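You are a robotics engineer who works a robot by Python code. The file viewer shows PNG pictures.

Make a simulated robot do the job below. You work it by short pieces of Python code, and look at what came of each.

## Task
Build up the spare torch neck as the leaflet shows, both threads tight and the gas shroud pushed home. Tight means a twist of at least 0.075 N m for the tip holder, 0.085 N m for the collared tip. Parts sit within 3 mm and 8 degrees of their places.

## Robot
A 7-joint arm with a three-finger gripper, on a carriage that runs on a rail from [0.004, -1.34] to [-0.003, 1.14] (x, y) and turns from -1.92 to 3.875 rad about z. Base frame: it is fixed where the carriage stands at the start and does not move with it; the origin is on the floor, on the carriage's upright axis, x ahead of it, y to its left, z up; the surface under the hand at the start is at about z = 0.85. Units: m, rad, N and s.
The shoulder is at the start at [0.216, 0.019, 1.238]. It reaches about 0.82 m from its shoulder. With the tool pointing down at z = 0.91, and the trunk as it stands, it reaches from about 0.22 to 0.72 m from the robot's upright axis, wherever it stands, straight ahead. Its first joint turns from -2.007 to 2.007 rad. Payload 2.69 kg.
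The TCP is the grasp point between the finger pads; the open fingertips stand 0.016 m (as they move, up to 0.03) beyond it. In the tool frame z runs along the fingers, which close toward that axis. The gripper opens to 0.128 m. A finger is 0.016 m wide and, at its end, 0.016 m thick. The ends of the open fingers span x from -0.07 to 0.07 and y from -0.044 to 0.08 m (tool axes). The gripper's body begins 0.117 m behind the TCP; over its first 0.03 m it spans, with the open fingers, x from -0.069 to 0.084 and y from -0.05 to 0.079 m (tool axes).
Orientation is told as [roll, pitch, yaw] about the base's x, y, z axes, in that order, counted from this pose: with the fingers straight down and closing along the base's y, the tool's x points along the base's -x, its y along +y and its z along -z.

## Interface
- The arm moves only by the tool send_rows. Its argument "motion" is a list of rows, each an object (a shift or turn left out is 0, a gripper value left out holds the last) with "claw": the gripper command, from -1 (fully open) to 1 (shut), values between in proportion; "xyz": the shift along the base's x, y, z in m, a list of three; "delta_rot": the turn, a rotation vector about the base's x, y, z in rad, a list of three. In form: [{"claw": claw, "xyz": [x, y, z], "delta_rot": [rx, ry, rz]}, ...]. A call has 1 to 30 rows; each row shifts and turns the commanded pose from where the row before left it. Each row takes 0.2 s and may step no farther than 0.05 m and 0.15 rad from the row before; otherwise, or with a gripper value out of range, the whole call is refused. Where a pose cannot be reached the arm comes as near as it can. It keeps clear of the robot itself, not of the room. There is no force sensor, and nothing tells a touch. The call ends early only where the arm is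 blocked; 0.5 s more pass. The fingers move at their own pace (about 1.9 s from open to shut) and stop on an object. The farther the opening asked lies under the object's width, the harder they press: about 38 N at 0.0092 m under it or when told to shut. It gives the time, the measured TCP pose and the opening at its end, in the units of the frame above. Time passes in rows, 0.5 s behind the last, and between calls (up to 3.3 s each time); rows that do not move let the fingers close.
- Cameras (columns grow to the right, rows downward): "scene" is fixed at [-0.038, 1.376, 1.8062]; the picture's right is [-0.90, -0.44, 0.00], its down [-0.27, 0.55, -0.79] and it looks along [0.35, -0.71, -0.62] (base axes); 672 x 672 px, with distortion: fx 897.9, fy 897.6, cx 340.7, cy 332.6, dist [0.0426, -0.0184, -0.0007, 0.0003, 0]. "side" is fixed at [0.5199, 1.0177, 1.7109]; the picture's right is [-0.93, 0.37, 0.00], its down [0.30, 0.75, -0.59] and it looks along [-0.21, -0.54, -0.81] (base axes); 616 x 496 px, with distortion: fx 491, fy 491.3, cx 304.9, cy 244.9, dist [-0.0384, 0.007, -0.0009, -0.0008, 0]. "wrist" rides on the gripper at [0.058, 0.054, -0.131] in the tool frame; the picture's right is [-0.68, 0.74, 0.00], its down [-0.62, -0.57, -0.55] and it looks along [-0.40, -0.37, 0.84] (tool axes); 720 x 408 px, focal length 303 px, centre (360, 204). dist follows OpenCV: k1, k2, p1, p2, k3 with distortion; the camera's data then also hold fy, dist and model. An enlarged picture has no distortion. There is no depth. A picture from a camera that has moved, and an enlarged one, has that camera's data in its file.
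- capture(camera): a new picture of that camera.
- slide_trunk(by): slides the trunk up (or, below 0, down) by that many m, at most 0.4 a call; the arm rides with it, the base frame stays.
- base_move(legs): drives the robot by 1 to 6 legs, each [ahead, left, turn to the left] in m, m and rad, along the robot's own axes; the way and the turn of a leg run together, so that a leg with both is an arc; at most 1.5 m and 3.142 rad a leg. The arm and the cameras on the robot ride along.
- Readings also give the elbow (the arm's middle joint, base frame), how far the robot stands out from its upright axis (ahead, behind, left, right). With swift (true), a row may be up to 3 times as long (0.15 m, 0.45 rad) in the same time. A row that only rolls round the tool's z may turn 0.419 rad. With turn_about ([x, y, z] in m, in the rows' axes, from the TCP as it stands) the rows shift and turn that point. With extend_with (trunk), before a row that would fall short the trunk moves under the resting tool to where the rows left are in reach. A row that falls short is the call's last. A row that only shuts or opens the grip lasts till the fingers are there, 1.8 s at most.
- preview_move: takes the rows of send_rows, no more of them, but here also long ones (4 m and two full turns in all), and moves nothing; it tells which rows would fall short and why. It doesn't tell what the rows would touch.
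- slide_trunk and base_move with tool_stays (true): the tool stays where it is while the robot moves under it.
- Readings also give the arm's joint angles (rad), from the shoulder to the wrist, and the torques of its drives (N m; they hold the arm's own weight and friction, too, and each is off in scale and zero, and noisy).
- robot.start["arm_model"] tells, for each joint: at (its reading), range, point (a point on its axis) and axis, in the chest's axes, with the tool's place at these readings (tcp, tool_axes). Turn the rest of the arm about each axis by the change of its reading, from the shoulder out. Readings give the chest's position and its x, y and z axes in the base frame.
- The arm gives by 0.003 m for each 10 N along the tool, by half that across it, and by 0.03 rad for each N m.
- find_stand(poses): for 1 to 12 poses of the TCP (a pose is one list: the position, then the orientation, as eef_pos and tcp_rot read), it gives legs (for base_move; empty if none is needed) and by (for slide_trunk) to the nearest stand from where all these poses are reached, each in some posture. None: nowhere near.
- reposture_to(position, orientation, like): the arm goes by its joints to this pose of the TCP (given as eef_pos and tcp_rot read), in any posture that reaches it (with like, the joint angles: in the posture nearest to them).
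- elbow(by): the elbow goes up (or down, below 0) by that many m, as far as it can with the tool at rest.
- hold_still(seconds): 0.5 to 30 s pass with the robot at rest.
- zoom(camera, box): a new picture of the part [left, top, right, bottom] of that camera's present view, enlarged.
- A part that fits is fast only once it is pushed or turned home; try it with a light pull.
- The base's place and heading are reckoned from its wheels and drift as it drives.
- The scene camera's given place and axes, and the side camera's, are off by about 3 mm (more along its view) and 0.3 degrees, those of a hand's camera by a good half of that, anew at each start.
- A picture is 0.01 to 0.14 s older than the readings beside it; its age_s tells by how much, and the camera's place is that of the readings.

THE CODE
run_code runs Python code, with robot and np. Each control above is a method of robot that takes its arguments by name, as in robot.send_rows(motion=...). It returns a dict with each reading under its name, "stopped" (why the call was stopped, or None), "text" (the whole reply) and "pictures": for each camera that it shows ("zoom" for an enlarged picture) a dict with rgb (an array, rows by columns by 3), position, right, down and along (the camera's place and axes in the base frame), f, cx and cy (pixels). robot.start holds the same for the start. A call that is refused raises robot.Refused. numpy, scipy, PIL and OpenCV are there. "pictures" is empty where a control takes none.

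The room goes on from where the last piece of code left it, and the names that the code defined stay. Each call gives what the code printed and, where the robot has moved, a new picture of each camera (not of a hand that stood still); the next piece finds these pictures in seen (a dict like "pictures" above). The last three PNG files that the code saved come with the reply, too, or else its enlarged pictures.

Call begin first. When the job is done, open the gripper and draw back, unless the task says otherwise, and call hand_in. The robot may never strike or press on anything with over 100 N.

Request:
begin()

```text
The code runs in /workdir/runs/start0.
time_s: 0.0
eef_pos: [0.3005, 0.3034, 1.226]
tcp_rot: [0.0, 0.001, 0.0]
opening: 0.1281
joint angles: [-0.119, -1.162, 0.101, 1.765, -0.442, 1.517, 0.841]
joint torques: [0.43, -0.28, -7.72, -5.68, -0.06, 0.02, -0.16]
elbow: [0.2321, 0.0794, 1.5418]
trunk travel left (down, up): [-0.875, 0.115]
robot x, y, heading: [0.0022, 0.0029, 0.002]
stands out: [0.38, 0.219, 1.351, 1.55]
chest position: [0.0008, 0.0007, 1.2579]
chest axes: [[1.0, 0.0, 0.0], [0.0, 1.0, 0.0], [0.0, 0.0, 1.0]]
at 0 s; pictures: scene, wrist, side
```

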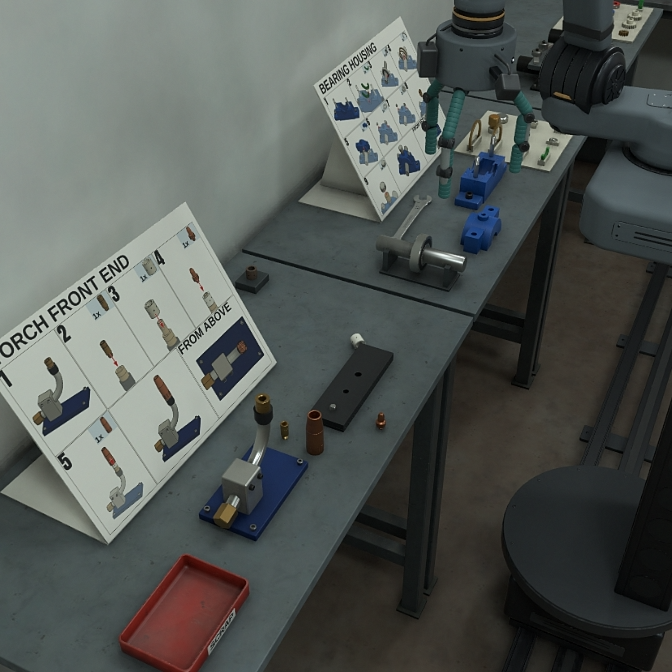

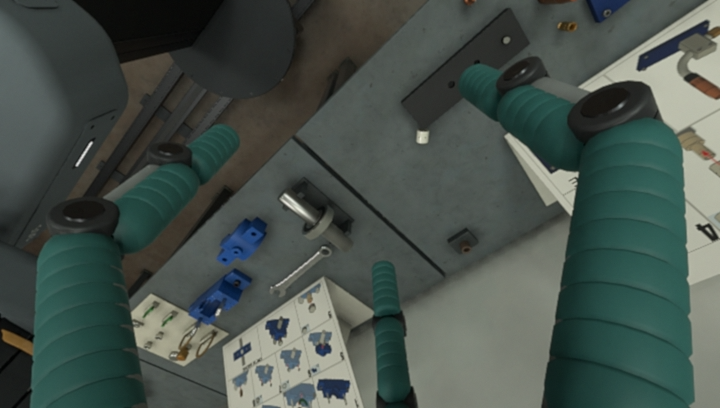

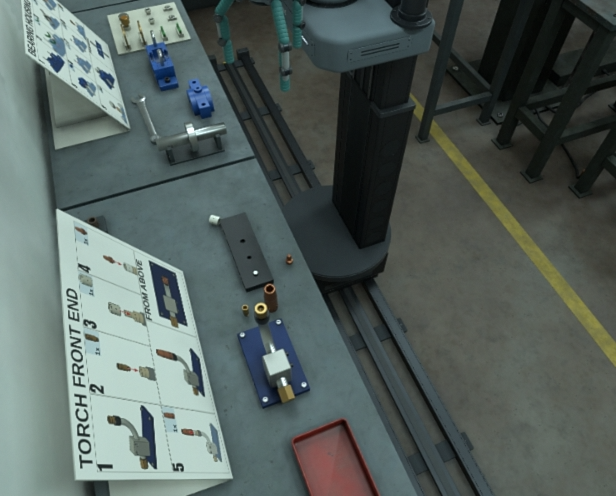

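```python
from PIL import Image
import cv2
print(robot.start.keys())
print(robot.start['arm_model'])
def save(p,name):
    Image.fromarray(p['rgb'] if isinstance(p,dict) else p).save(name)
r=robot.zoom(camera='scene',box=[0,200,290,550]); save(r['pictures']['zoom'],'a.png')
print(r['text']); print({k:v for k,v in r['pictures']['zoom'].items() if k!='rgb'}, r['pictures']['zoom']['rgb'].shape)
r=robot.zoom(camera='scene',box=[190,320,410,550]); save(r['pictures']['zoom'],'b.png')
r=robot.zoom(camera='side',box=[50,200,250,496]); save(r['pictures']['zoom'],'c.png')
```

```text
dict_keys(['stopped', 'text', 'time_s', 'eef_pos', 'tcp_rot', 'opening', 'joint angles', 'joint torques', 'elbow', 'trunk travel left (down, up)', 'robot x, y, heading', 'stands out', 'chest position', 'chest axes', 'pictures', 'arm_model'])
{'at': [-0.11938, -1.16309, 0.10105, 1.76488, -0.44157, 1.51582, 0.84073], 'range': [[-1.95477, 1.95477], [-2.35619, 2.35619], [-0.31416, 2.70526], [0.03491, 2.56563], [-2.86234, 2.86234], [-2.86234, 2.86234], [-3.00197, 3.00197]], 'point': [[0.06, 0.0, -0.1], [0.2159, 0.0187, -0.02], [0.2159, 0.0187, 0.0], [0.2341, 0.08, 0.2822], [0.2573, 0.1582, 0.2941], [0.3004, 0.3036, 0.248], [0.3004, 0.3036, 0.178]], 'axis': [[0.0, 0.0, -1.0], [0.0, 0.0, -1.0], [-0.9587, 0.2844, 0.0], [-0.9587, 0.2844, 0.0], [0.2721, 0.9172, -0.2909], [-0.6451, 0.5783, -0.4995], [-0.0005, 0.0006, -1.0]], 'slides': [False, False, False, False, False, False, False], 'tcp': [0.3003, 0.3037, -0.032], 'tool_axes': [[-1.0, 0.0008, 0.0005], [0.0008, 1.0, 0.0006], [-0.0005, 0.0006, -1.0]]}
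1.92 times; it has an f, cx and cy of its own
{'position': array([-0.038 ,  1.376 ,  1.8062]), 'right': array([-0.8987, -0.4386,  0.    ]), 'down': array([-0.2704,  0.5541, -0.7873]), 'along': array([ 0.3453, -0.7075, -0.6166]), 'f': 1726.4, 'cx': 653.4, 'cy': 254.6, 'age_s': 0.093} (672, 672, 3)
at 0 s; pictures: a.png, b.png, c.png
```

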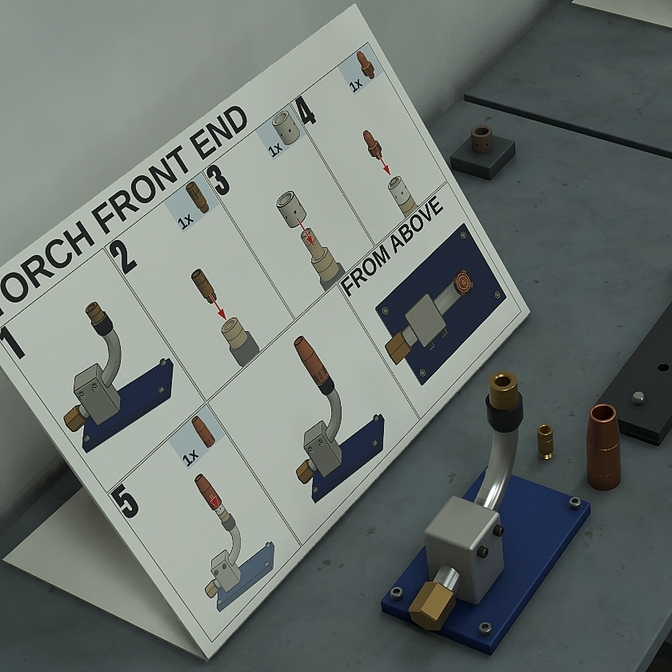

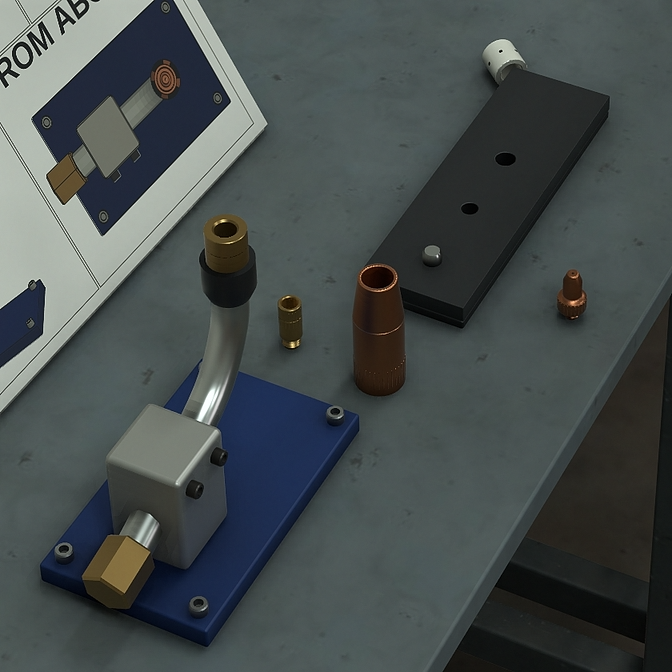

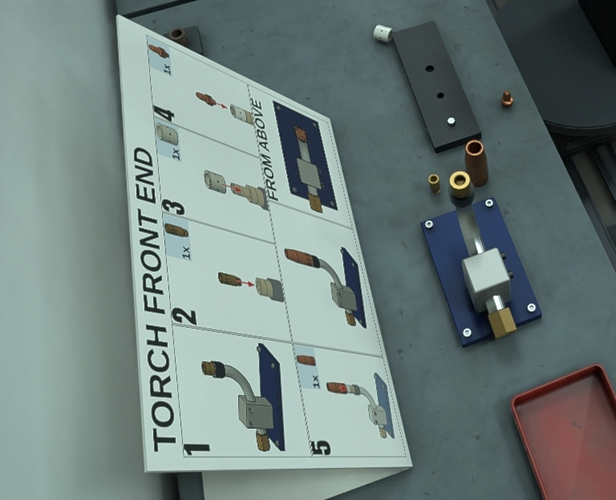

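```python
def Z(cam,box):
    return robot.zoom(camera=cam,box=[int(b) for b in box])['pictures']['zoom']
save(Z('scene',[55,270,175,390]),'a.png')
save(Z('scene',[110,210,230,330]),'b.png')
save(Z('scene',[55,365,205,515]),'c.png')
```

```text
at 0 s; pictures: a.png, b.png, c.png
```

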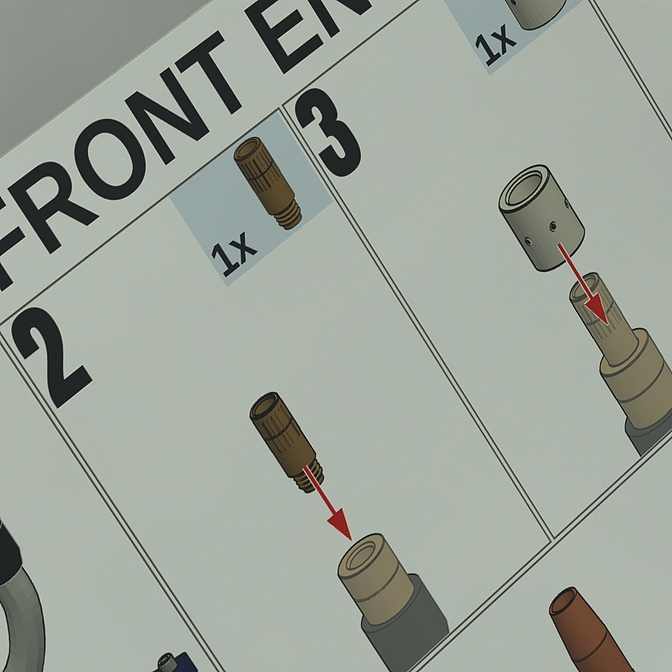

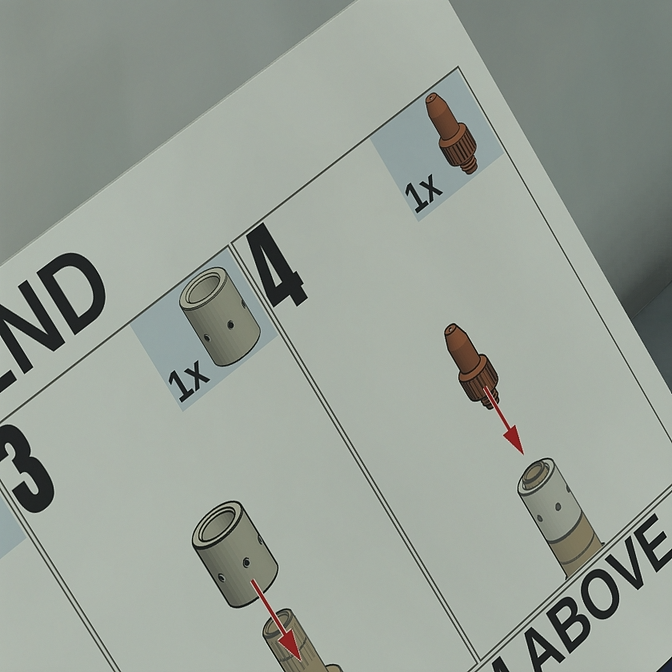

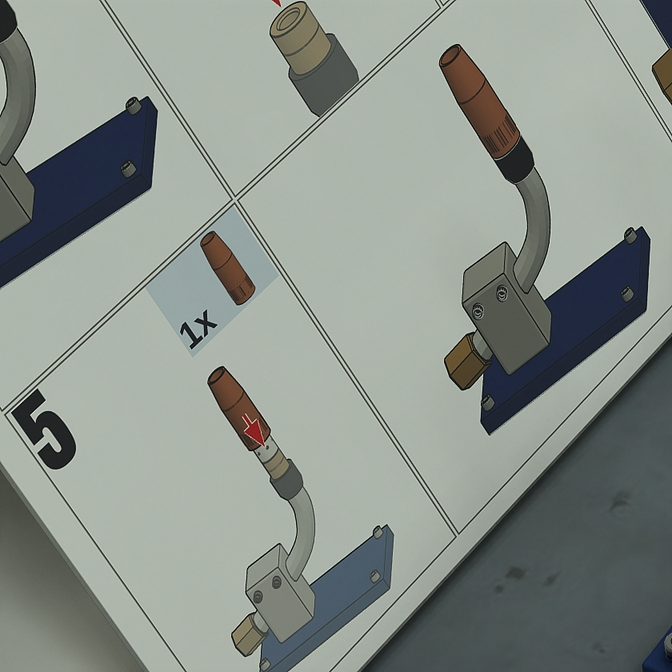

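```python
save(Z('scene',[240,370,352,482]),'a.png')
save(Z('scene',[310,322,422,434]),'b.png')
save(Z('scene',[200,220,312,332]),'c.png')
```

```text
at 0 s; pictures: a.png, b.png, c.png
```

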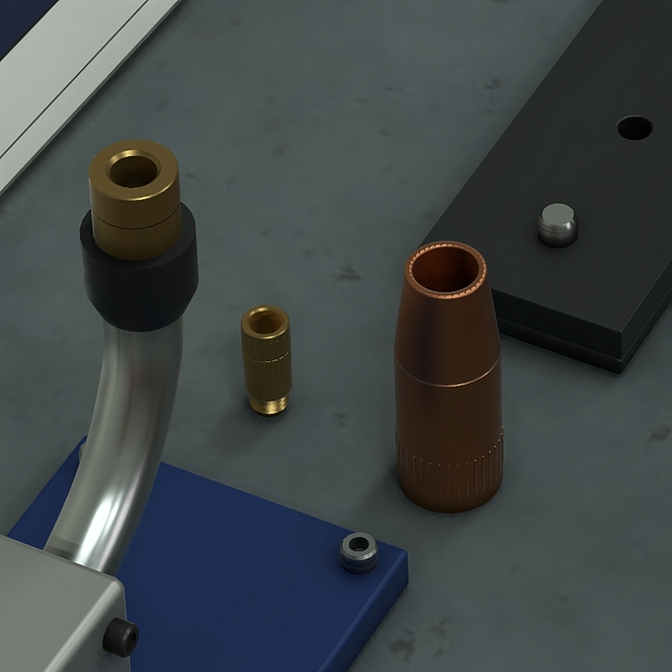

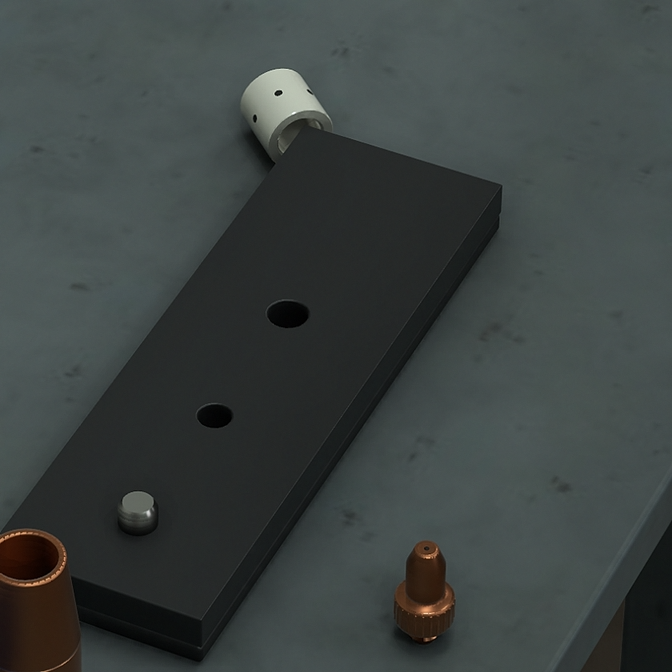

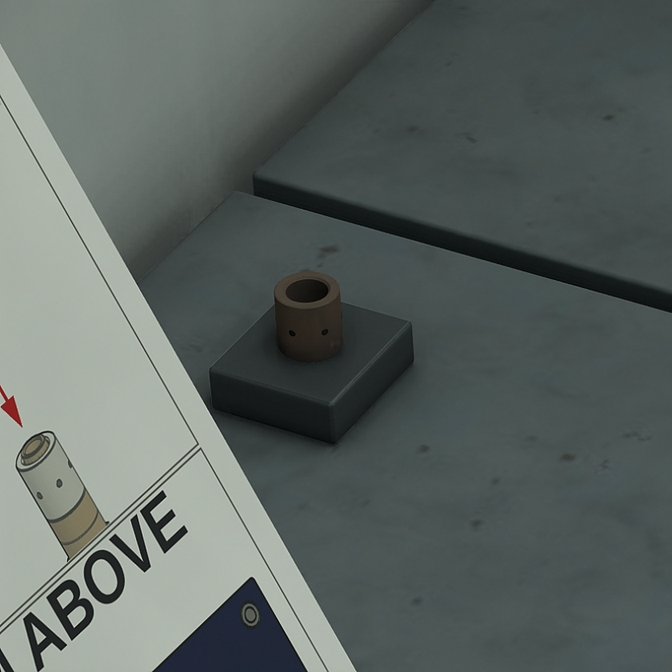

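```python
from scipy.spatial.transform import Rotation as Rot
def ray(p,u,v):
    f=p['f']; fy=p.get('fy',f)
    x=(u-p['cx'])/f; y=(v-p['cy'])/fy
    if p.get('dist') is not None:
        K=np.array([[f,0,p['cx']],[0,fy,p['cy']],[0,0,1]])
        x,y=cv2.undistortPoints(np.array([[[u,v]]],float),K,np.array(p['dist'],float))[0,0]
    d=np.array(p['along'])+x*np.array(p['right'])+y*np.array(p['down'])
    return np.array(p['position'],float),d/np.linalg.norm(d)
def onz(p,u,v,z):
    o,d=ray(p,u,v); return o+d*(z-o[2])/d[2]
def tri(*rays):
    A=np.zeros((3,3));b=np.zeros(3)
    for o,d in rays:
        M=np.eye(3)-np.outer(d,d);A+=M;b+=M@o
    X=np.linalg.solve(A,b)
    return X,[float(np.linalg.norm(np.cross(X-o,d))) for o,d in rays]
def proj(p,X):
    X=np.atleast_2d(X)-np.array(p['position'])
    c=np.stack([X@p['right'],X@p['down'],X@p['along']],1)
    f=p['f']; fy=p.get('fy',f)
    if p.get('dist') is not None:
        K=np.array([[f,0,p['cx']],[0,fy,p['cy']],[0,0,1]])
        return cv2.projectPoints(c,np.zeros(3),np.zeros(3),K,np.array(p['dist'],float))[0][:,0].squeeze()
    return np.stack([p['cx']+f*c[:,0]/c[:,2],p['cy']+fy*c[:,1]/c[:,2]],1).squeeze()
np.set_printoptions(precision=4,suppress=True,linewidth=160)
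for k,p in robot.start['pictures'].items(): print(k,{a:b for a,b in p.items() if a!='rgb'})
S1=Z('scene',[240,370,352,482]);S2=Z('scene',[310,322,422,434])
D1=Z('side',[215,262,318,345]);D2=Z('side',[195,200,308,291])
save(D1,'a.png');save(D2,'b.png')
save(Z('side',[225,310,345,410]),'c.png')
```

```text
scene {'position': array([-0.038 ,  1.376 ,  1.8062]), 'right': array([-0.8987, -0.4386,  0.    ]), 'down': array([-0.2704,  0.5541, -0.7873]), 'along': array([ 0.3453, -0.7075, -0.6166]), 'f': 897.9, 'cx': 340.7, 'cy': 332.6, 'fy': 897.6, 'dist': array([ 0.0426, -0.0184, -0.0007,  0.0003,  0.    ]), 'model': 'radial', 'age_s': 0.093}
wrist {'position': array([0.2419, 0.3587, 1.3569]), 'right': array([0.6773, 0.7357, 0.0022]), 'down': array([ 0.6146, -0.5676,  0.5479]), 'along': array([ 0.4042, -0.3697, -0.8366]), 'f': 303.3, 'cx': 360.0, 'cy': 204.0, 'age_s': 0.102}
side {'position': array([0.5199, 1.0177, 1.7109]), 'right': array([-0.9307,  0.3657,  0.    ]), 'down': array([ 0.2966,  0.7548, -0.5851]), 'along': array([-0.214 , -0.5446, -0.8109]), 'f': 491.0, 'cx': 304.9, 'cy': 244.9, 'fy': 491.3, 'dist': array([-0.0384,  0.007 , -0.0009, -0.0008,  0.    ]), 'model': 'radial', 'age_s': 0.088}
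at 0 s; pictures: a.png, b.png, c.png
```

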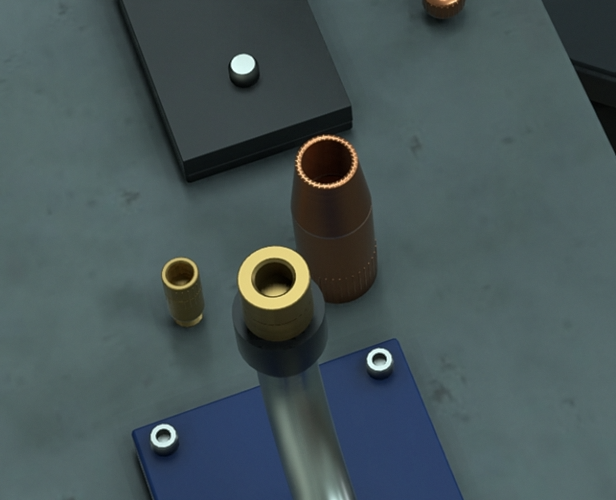

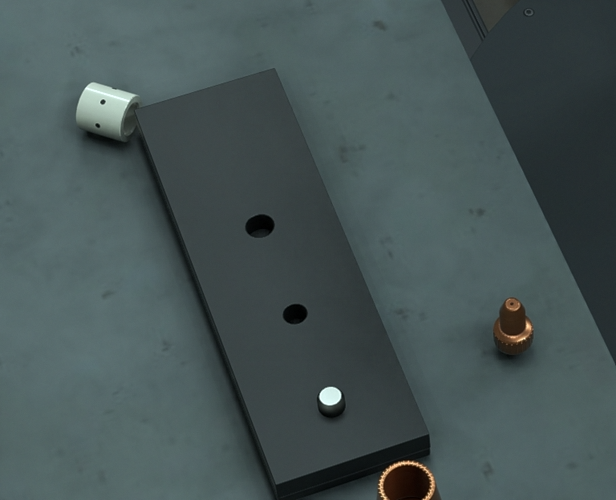

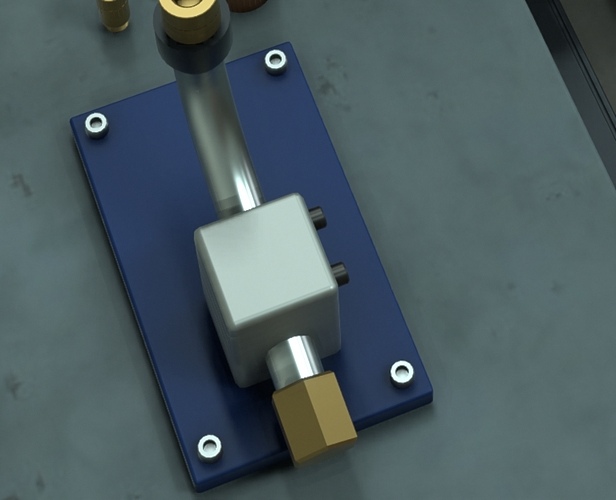

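```python
P={}
for n,a,b in [('neck',(S1,133.5,168),(D1,274,278)),('holder',(S1,265,321.5),(D1,181,273)),('shroud',(S1,446,269),(D1,327,162)),
  ('pin',(S1,558,215),(D1,243,64)),('screw',(S1,359,544),(D1,379,358)),('tip',(S2,427,548),(D2,512,304)),('hole1',(S2,288,313),(D2,260,225)),('hole2',(S2,214,415),(D2,295,313)),
  ('diff',(S2,286,115),(D2,108,112)),('c1',(S2,502,184),(D2,275,68)),('c2',(S2,203,620),(D2,428,434)),('c2b',(S2,201,660),(D2,430,455)),('c3',(S2,305,125),(D2,136,108)),
  ('hold_b',(S1,269,405),(D1,188,317))]:
    X,e=tri(ray(*a),ray(*b));P[n]=X
    print(n,X,np.array(e), 'mm/px', 1000*np.dot(X-a[0]['position'],a[0]['along'])/a[0]['f'],1000*np.dot(X-b[0]['position'],b[0]['along'])/b[0]['f'])
```

```text
neck [0.4446 0.6302 1.0022] [0.0037 0.0037] mm/px 0.22089557107656496 0.273695348297661
holder [0.4594 0.5528 0.8825] [0.0036 0.0036] mm/px 0.24570518692114238 0.32014535522950033
shroud [0.408  0.5539 0.9221] [0.0037 0.0037] mm/px 0.23773922070791279 0.3127471504619508
pin [0.4153 0.4795 0.8747] [0.0037 0.0037] mm/px 0.2534075590121595 0.33915591177963517
screw [0.409  0.5986 0.8704] [0.0034 0.0034] mm/px 0.2378436067150005 0.31864188374098895
tip [0.3396 0.4699 0.8821] [0.0036 0.0036] mm/px 0.24896575849083494 0.37761114544093966
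hole1 [0.4155 0.3892 0.868 ] [0.0037 0.0037] mm/px 0.26602780119084946 0.39222812050277955
hole2 [0.4155 0.4345 0.8683] [0.0035 0.0035] mm/px 0.2600439694122521 0.3829094549986965
diff [0.4553 0.3062 0.8613] [0.0042 0.0042] mm/px 0.280248147938958 0.40799995110883813
c1 [0.386  0.3142 0.8673] [0.0039 0.0039] mm/px 0.2740762404778472 0.41011065782908535
c2 [0.3857 0.5033 0.8667] [0.0038 0.0038] mm/px 0.24929794830039104 0.3717978872286087
c2b [0.3859 0.5041 0.8534] [0.0039 0.0039] mm/px 0.2507201664163617 0.37563994047444926
c3 [0.445  0.3149 0.8683] [0.0035 0.0035] mm/px 0.2776449209005437 0.40493477627078733
hold_b [0.4599 0.5527 0.8532] [0.0039 0.0039] mm/px 0.24910632676092187 0.3282356320241015
at 0 s; pictures: none, as the robot has not moved
```

```python
print(robot.find_stand(poses=[[0.445,0.63,1.1,0,0,0],[0.445,0.63,1.02,0,0,0],[0.455,0.306,0.88,0,0,0],[0.34,0.47,0.88,0,0,0]])['text'])
r=robot.base_move(legs=[[0,0.27,0]])
print(r['text'])
```

```text
legs: [[-0.0008, 0.3027, 0.0]]
by: 0.0
time_s: 2.3
eef_pos: [0.2998, 0.5756, 1.2248]
tcp_rot: [-0.001, 0.0, -0.003]
opening: 0.1281
joint angles: [-0.119, -1.164, 0.101, 1.765, -0.442, 1.515, 0.841]
joint torques: [0.22, -0.16, -7.62, -5.94, -0.16, 0.15, -0.16]
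elbow: [0.2337, 0.3503, 1.5396]
trunk travel left (down, up): [-0.875, 0.115]
robot x, y, heading: [0.0014, 0.2718, -0.004]
stands out: [0.38, 0.219, 1.08, 1.822]
chest position: [-0.0012, 0.272, 1.2577]
chest axes: [[1.0, -0.0032, 0.0], [0.0032, 1.0, -0.0007], [0.0, 0.0007, 1.0]]
at 2 s; pictures: scene, wrist, side
```

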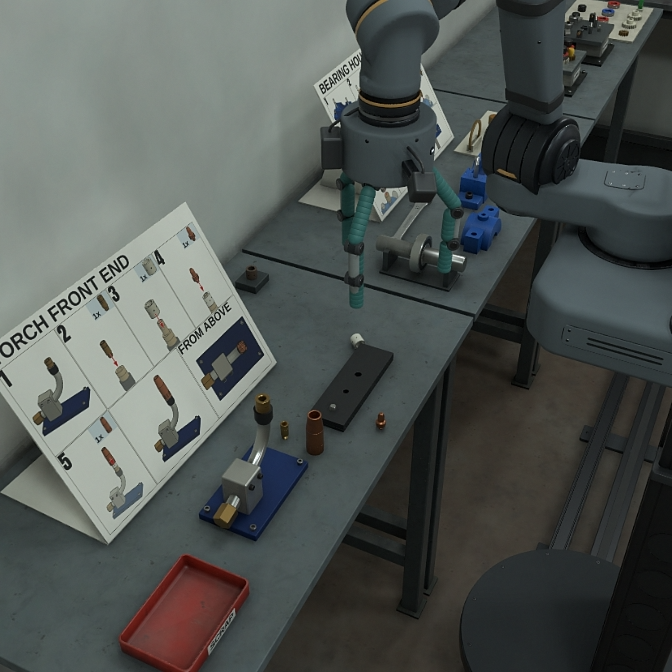

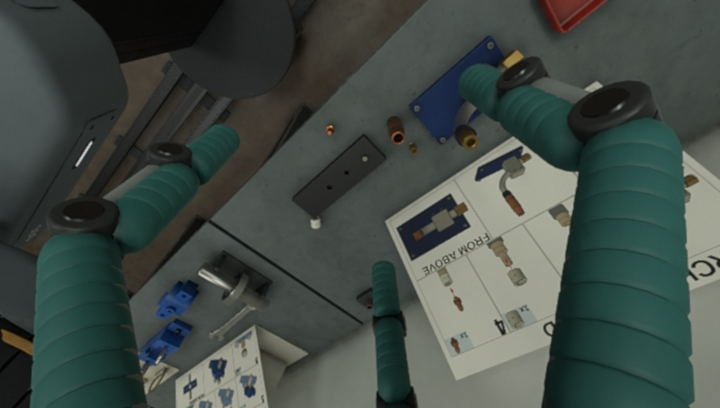

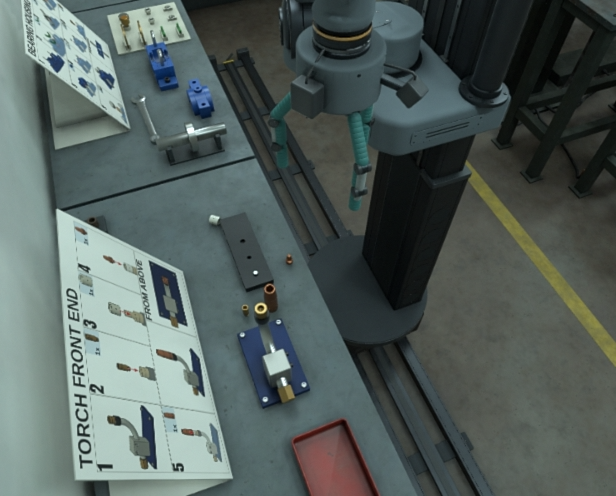

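```python
sc=seen['scene'];sd=seen['side']
print('leaflet',tri(ray(sc,187,203),ray(sd,57,209)),tri(ray(sc,277,363),ray(sd,184,270)),tri(ray(sc,107,543),ray(sd,232,478)))
R0=np.diag([-1.,1,-1])
def Rof(rpy): return Rot.from_euler('xyz',rpy).as_matrix()@R0
def rpyof(R): return Rot.from_matrix(R@R0).as_euler('xyz')
def Rz(a): return Rot.from_rotvec([0,0,a]).as_matrix()
class St: pass
st=St(); st.r=r; st.p=np.array(r['eef_pos']); st.R=Rof(r['tcp_rot']); st.claw=-1.
def show(r):
    print('t',r['time_s'],'pos',np.array(r['eef_pos']),'rot',np.array(r['tcp_rot']),'open',r['opening'],'stop',r['stopped'])
    print('   q',np.array(r['joint angles']),'tau',np.array(r['joint torques']))
def rows_to(p=None,R=None,claw=None,v=0.03,w=0.12,n=None,p0=None,Rs=None):
    p0=st.p if p0 is None else p0; Rs=st.R if Rs is None else Rs
    p=p0 if p is None else np.array(p,float); R=Rs if R is None else R
    d=p-p0; rv=Rot.from_matrix(R@Rs.T).as_rotvec()
    if n is None: n=max(1,int(np.ceil(max(np.linalg.norm(d)/v,np.linalg.norm(rv)/w))))
    c=st.claw if claw is None else claw
    return [{'claw':float(c),'xyz':(d/n).tolist(),'delta_rot':(rv/n).tolist()} for i in range(n)]
def send(rows,quiet=False,**kw):
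    for i in range(0,len(rows),30):
        rr=rows[i:i+30]
        r=robot.send_rows(motion=rr,**kw); st.r=r
        for x in rr:
            st.p=st.p+np.array(x.get('xyz',[0,0,0])); st.R=Rot.from_rotvec(x.get('delta_rot',[0,0,0])).as_matrix()@st.R
            st.claw=x.get('claw',st.claw)
        if r['stopped']:
            print('STOPPED',r['text']); st.p=np.array(r['eef_pos']); st.R=Rof(r['tcp_rot']); raise RuntimeError('stopped')
    if not quiet: show(r)
    return r
def go(p=None,R=None,claw=None,v=0.03,w=0.12,n=None,quiet=False):
    return send(rows_to(p,R,claw,v,w,n),quiet)
def grip(c,quiet=False): return send([{'claw':float(c)}],quiet)
r=go([0.42,0.46,1.10],Rof([0,0,0]))
print(r['text'])
```

```text
leaflet (array([0.7057, 0.3959, 1.1092]), [0.004283739168718751, 0.004283739168718778]) (array([0.5502, 0.4121, 0.8604]), [0.002355870037625651, 0.002355870037625485]) (array([0.571 , 0.8305, 0.8617]), [0.0027912914564118324, 0.00279129145641157])
t 4.1 pos [0.4194 0.4573 1.1003] rot [ 0.003  0.003 -0.003] open 0.1281 stop None
   q [ 0.246 -1.066  0.298  2.065 -0.234  0.909  0.579] tau [ 0.62 -0.91 -9.01 -4.16 -0.11 -0.02 -0.12]
time_s: 4.1
eef_pos: [0.4194, 0.4573, 1.1003]
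tcp_rot: [0.003, 0.003, -0.003]
opening: 0.1281
joint angles: [0.246, -1.066, 0.298, 2.065, -0.234, 0.909, 0.579]
joint torques: [0.62, -0.91, -9.01, -4.16, -0.11, -0.02, -0.12]
elbow: [0.292, 0.3179, 1.5212]
joints allow a turn about the tool's z of: [2.443, -3.491]
trunk travel left (down, up): [-0.875, 0.115]
robot x, y, heading: [0.0014, 0.2722, -0.004]
stands out: [0.501, 0.218, 1.079, 1.822]
chest position: [-0.0011, 0.2715, 1.2577]
chest axes: [[1.0, -0.0033, -0.0001], [0.0033, 1.0, 0.0], [0.0001, 0.0, 1.0]]
at 4 s; pictures: scene, wrist, side
```

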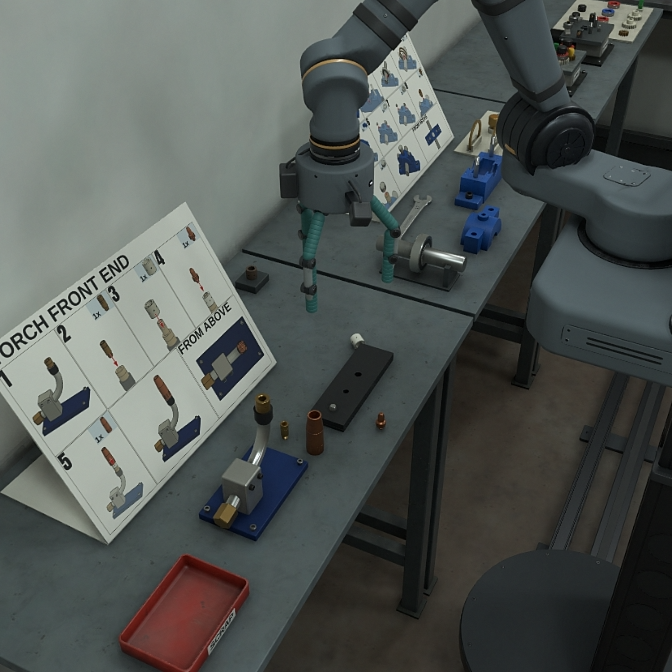

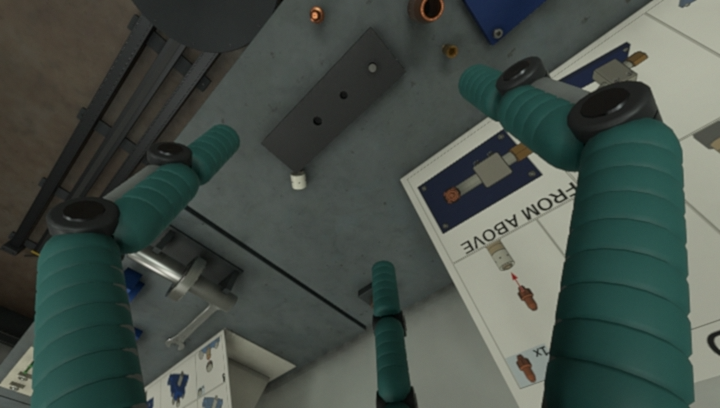

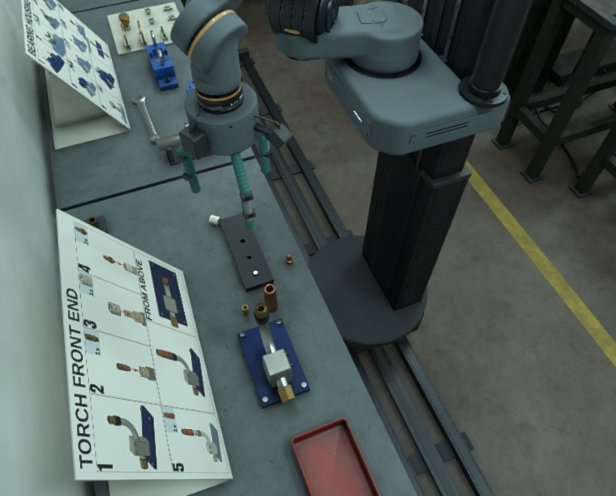

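```python
def zoomat(cam,X,half):
    base=robot.start['pictures'][cam] if cam!='wrist' else robot.capture(camera='wrist')['pictures']['wrist']
    u,v=proj(base,X); H,W=base['rgb'].shape[:2]
    hw=half; hh=half*H/W
    u=min(max(u,hw),W-hw); v=min(max(v,hh),H-hh)
    return Z(cam,[round(u-hw),round(v-hh),round(u+hw),round(v+hh)])
FG={}
for c in [0,0.4,0.6,0.7,0.8,0.9,1.0]:
    r=grip(c)
    FG[c]=(r,zoomat('scene',[0.42,0.457,1.11],70),zoomat('side',[0.42,0.457,1.11],60),robot.capture(camera='wrist')['pictures']['wrist'])
save(np.hstack([FG[c][1]['rgb'] for c in (0.6,0.8,1.0)]),'a.png')
save(np.hstack([FG[c][2]['rgb'] for c in (0.6,0.8,1.0)]),'b.png')
save(np.vstack([FG[c][3]['rgb'] for c in (0.6,0.8)]),'c.png')
```

```text
t 5.2 pos [0.4203 0.4581 1.1011] rot [ 0.003  0.001 -0.003] open 0.0634 stop None
   q [ 0.244 -1.068  0.297  2.065 -0.236  0.908  0.583] tau [ 0.47 -0.34 -9.08 -4.57 -0.09  0.05 -0.16]
t 6.0 pos [0.4203 0.4581 1.1011] rot [ 0.003  0.001 -0.003] open 0.0387 stop None
   q [ 0.244 -1.068  0.297  2.065 -0.236  0.908  0.583] tau [ 0.49 -0.27 -8.91 -4.52 -0.06  0.04 -0.15]
t 6.8 pos [0.4203 0.4581 1.1011] rot [ 0.003  0.001 -0.003] open 0.0254 stop None
   q [ 0.244 -1.068  0.297  2.065 -0.236  0.908  0.583] tau [ 0.46 -0.22 -8.84 -4.52 -0.08  0.03 -0.16]
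t 7.5 pos [0.4203 0.4581 1.1011] rot [ 0.003  0.001 -0.003] open 0.019 stop None
   q [ 0.244 -1.068  0.297  2.065 -0.236  0.908  0.583] tau [ 0.51 -0.32 -8.89 -4.54 -0.05  0.04 -0.16]
t 8.0 pos [0.4203 0.4581 1.1011] rot [ 0.003  0.001 -0.003] open 0.0122 stop None
   q [ 0.244 -1.068  0.297  2.065 -0.236  0.908  0.583] tau [ 0.5  -0.25 -8.91 -4.57 -0.04  0.04 -0.16]
t 8.6 pos [0.4203 0.4581 1.1011] rot [ 0.003  0.001 -0.003] open 0.0054 stop None
   q [ 0.244 -1.068  0.297  2.065 -0.236  0.908  0.583] tau [ 0.5  -0.29 -8.94 -4.54 -0.05  0.04 -0.17]
t 9.2 pos [0.4203 0.4581 1.1011] rot [ 0.003  0.001 -0.003] open 0.0025 stop None
   q [ 0.244 -1.068  0.297  2.065 -0.236  0.908  0.583] tau [ 0.43 -0.32 -8.9  -4.55 -0.06  0.05 -0.17]
at 9 s; pictures: scene, wrist, side, b.png, c.png
```

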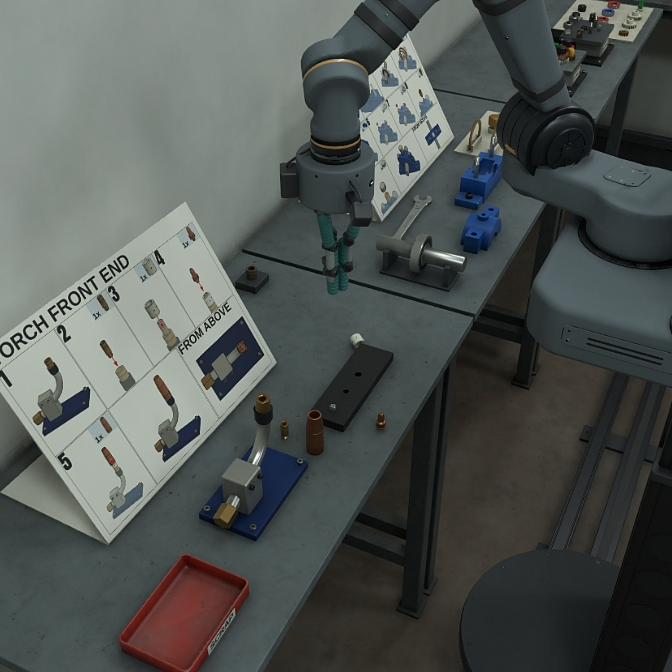

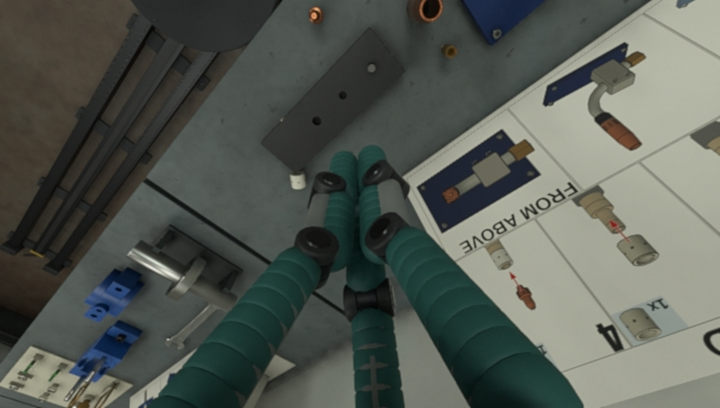

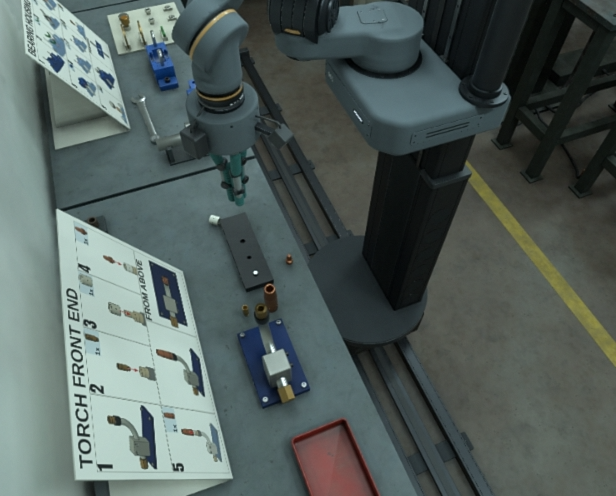

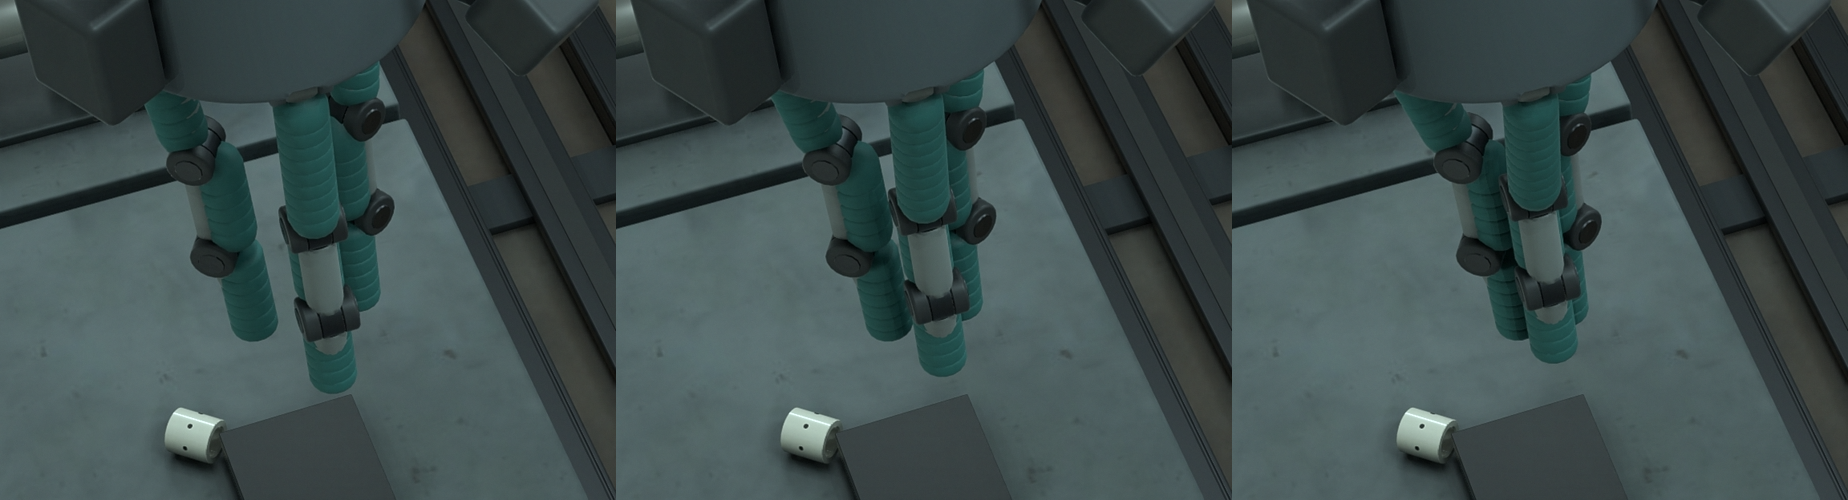

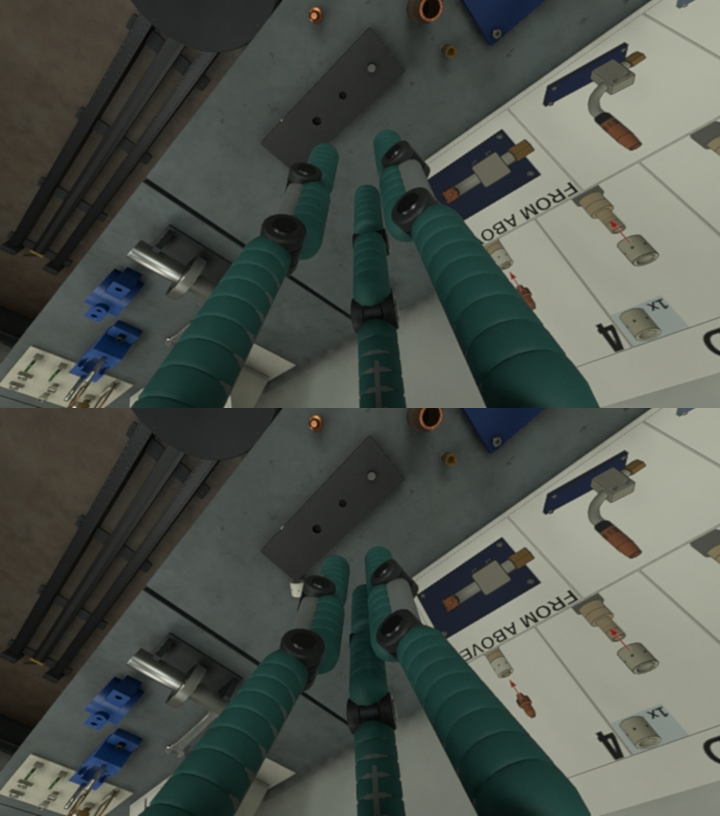

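```python
def drawpts(p,pts,col=(255,0,0),img=None,r=2):
    im=(p['rgb'].copy() if img is None else img)
    for u,v in np.atleast_2d(proj(p,pts)):
        cv2.circle(im,(int(round(u*16)),int(round(v*16))),r*16,col,-1,cv2.LINE_AA,4)
    return im
def pose(r): return np.array(r['eef_pos']),Rof(r['tcp_rot'])
ims=[]
for c in (0,0.6,0.8):
    r=FG[c][0];p,R=pose(r); rad=r['opening']/2+0.008
    pts=[p]+[p+R@np.array([rad*np.cos(a),rad*np.sin(a),z]) for a in np.radians([90,210,330]) for z in (0,0.01,0.02)]
    ims.append(drawpts(FG[c][1],pts))
save(np.hstack(ims),'a.png')
```

```text
at 9 s; pictures: none, as the robot has not moved
```

View /workdir/runs/start0/a.png

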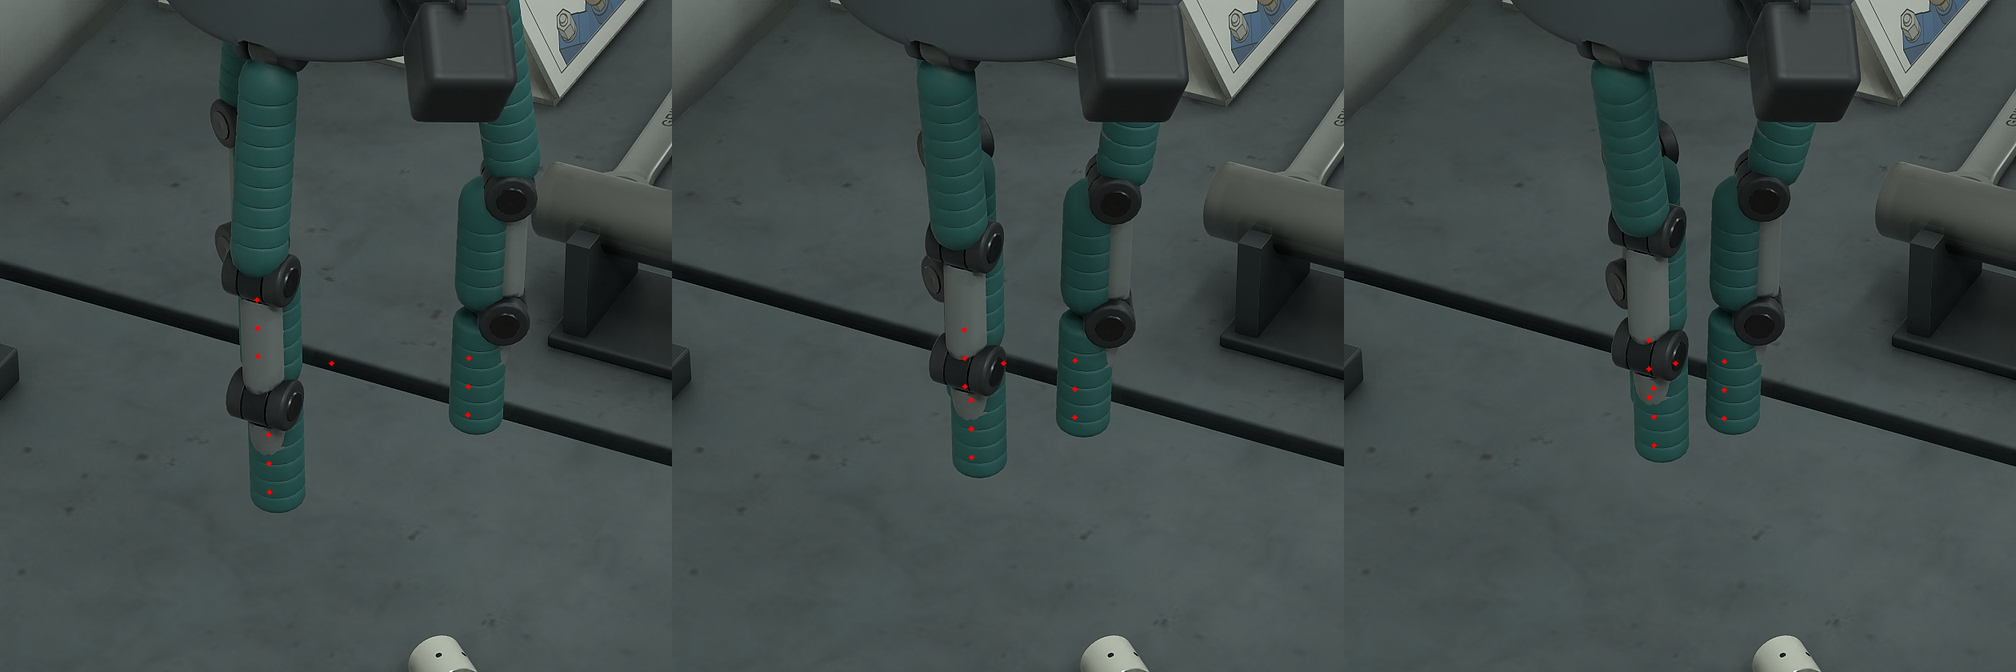

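```python
def settle(n=4,quiet=True): return send([{'claw':st.claw}]*n,quiet)
LM={'hole1':([0.4155,0.3892,0.868],0.0056),'hole2':([0.4155,0.4345,0.868],0.0047),'pin':([0.4153,0.4795,0.8747],0.004),
    'neck':([0.4446,0.6302,1.0022],0.010),'shroud':([0.408,0.5539,0.9221],0.0098),'holder':([0.4594,0.5528,0.8825],0.0058),
    'screw':([0.409,0.5986,0.8704],0.004),'tip':([0.3396,0.4699,0.8821],0.003),'diff':([0.4553,0.3062,0.8613],0.01)}
def wzoom(X,half=60,base=None):
    base=robot.capture(camera='wrist')['pictures']['wrist'] if base is None else base
    u,v=proj(base,X)
    if not(15<u<705 and 15<v<393): return None
    hw=half;hh=half*408/720
    u=min(max(u,hw),720-hw); v=min(max(v,hh),408-hh)
    return Z('wrist',[round(u-hw),round(v-hh),round(u+hw),round(v+hh)])
CAL=[]
def calview():
    r=settle(5); base=robot.capture(camera='wrist')['pictures']['wrist']
    d={'r':r,'base':base,'z':{}}
    for n,(X,rad) in LM.items():
        z=wzoom(X,60,base)
        if z is not None: d['z'][n]=z
    CAL.append(d); print(np.array(r['eef_pos'])-st.p, Rot.from_matrix(Rof(r['tcp_rot'])@st.R.T).as_rotvec(), r['joint angles'], list(d['z']))
st.p=np.array([0.4203,0.4581,1.1011]); st.R=Rof([0.001,0.001,-0.003])
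grip(-1,True)
for p,yaw in [([0.40,0.56,1.07],0),([0.36,0.62,1.07],0.3),([0.37,0.52,1.07],1.4),([0.42,0.47,1.07],2.4),([0.47,0.54,1.07],2.9),([0.44,0.58,1.07],1.5),([0.45,0.58,1.07],-0.6),([0.46,0.56,1.07],-1.6),([0.40,0.42,1.03],-0.8),([0.40,0.38,0.98],0.0)]:
    pv=robot.preview_move(motion=rows_to(p,Rof([0,0,yaw]),n=1))
    go(p,Rof([0,0,yaw]),w=0.14,quiet=True); calview()
print(pv['text'])
```

```text
[ 0.0001  0.002  -0.0005] [ 0.003  0.001 -0.003] [0.04, -1.056, 0.48, 1.908, -0.227, 0.876, 0.784] ['hole1', 'hole2', 'pin', 'neck', 'shroud', 'holder', 'screw', 'tip', 'diff']
[0.0012 0.001  0.0016] [-0.0021  0.0035  0.002 ] [-0.091, -1.073, 0.529, 1.813, -0.244, 0.934, 0.611] ['hole1', 'hole2', 'pin', 'neck', 'shroud', 'holder', 'screw', 'tip', 'diff']
[0.0004 0.0012 0.0003] [ 0.0036 -0.0026  0.001 ] [0.141, -1.194, 0.387, 2.084, -0.201, 0.775, -0.552] ['hole1', 'hole2', 'pin', 'neck', 'shroud', 'holder', 'screw', 'tip', 'diff']
[ 0.0025 -0.0003  0.0006] [-0.005   0.0005 -0.    ] [0.265, -1.122, 0.408, 2.047, -0.213, 0.803, -1.754] ['hole2', 'pin', 'neck', 'shroud', 'holder', 'screw', 'tip']
[0.0028 0.0001 0.0004] [-0.0048 -0.0029 -0.    ] [0.115, -0.963, 0.585, 1.707, -0.271, 0.995, -2.316] ['hole2', 'pin', 'neck', 'shroud', 'holder', 'screw', 'tip']
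[ 0.0018 -0.0008  0.0004] [0.0043 0.0047 0.002 ] [0.035, -0.984, 0.586, 1.703, -0.258, 0.993, -0.826] ['neck', 'shroud', 'holder', 'screw']
[ 0.002   0.0007 -0.0004] [-0.0017  0.0011  0.006 ] [-0.073, -0.833, 0.567, 1.74, -0.258, 0.976, 1.239] ['hole1', 'hole2', 'pin', 'neck', 'shroud', 'holder', 'screw', 'tip', 'diff']
[ 0.0007 -0.0005  0.0005] [-0.0019  0.0021  0.001 ] [-0.063, -0.792, 0.545, 1.785, -0.251, 0.949, 2.197] ['hole1', 'hole2', 'pin', 'neck', 'shroud', 'holder', 'screw', 'tip', 'diff']
[0.0022 0.002  0.0007] [ 0.0028 -0.      0.001 ] [0.26, -1.051, 0.394, 2.328, -0.12, 0.483, 1.459] ['hole1', 'hole2', 'pin', 'tip', 'diff']
[0.0005 0.0012 0.001 ] [-0.001  0.002 -0.001] [0.401, -1.119, 0.559, 2.391, -0.051, 0.223, 0.653] ['hole1', 'hole2', 'pin', 'diff']
every row is in reach
at 42 s; pictures: scene, wrist, side, 160_zoom.png, 161_zoom.png, 162_zoom.png
```

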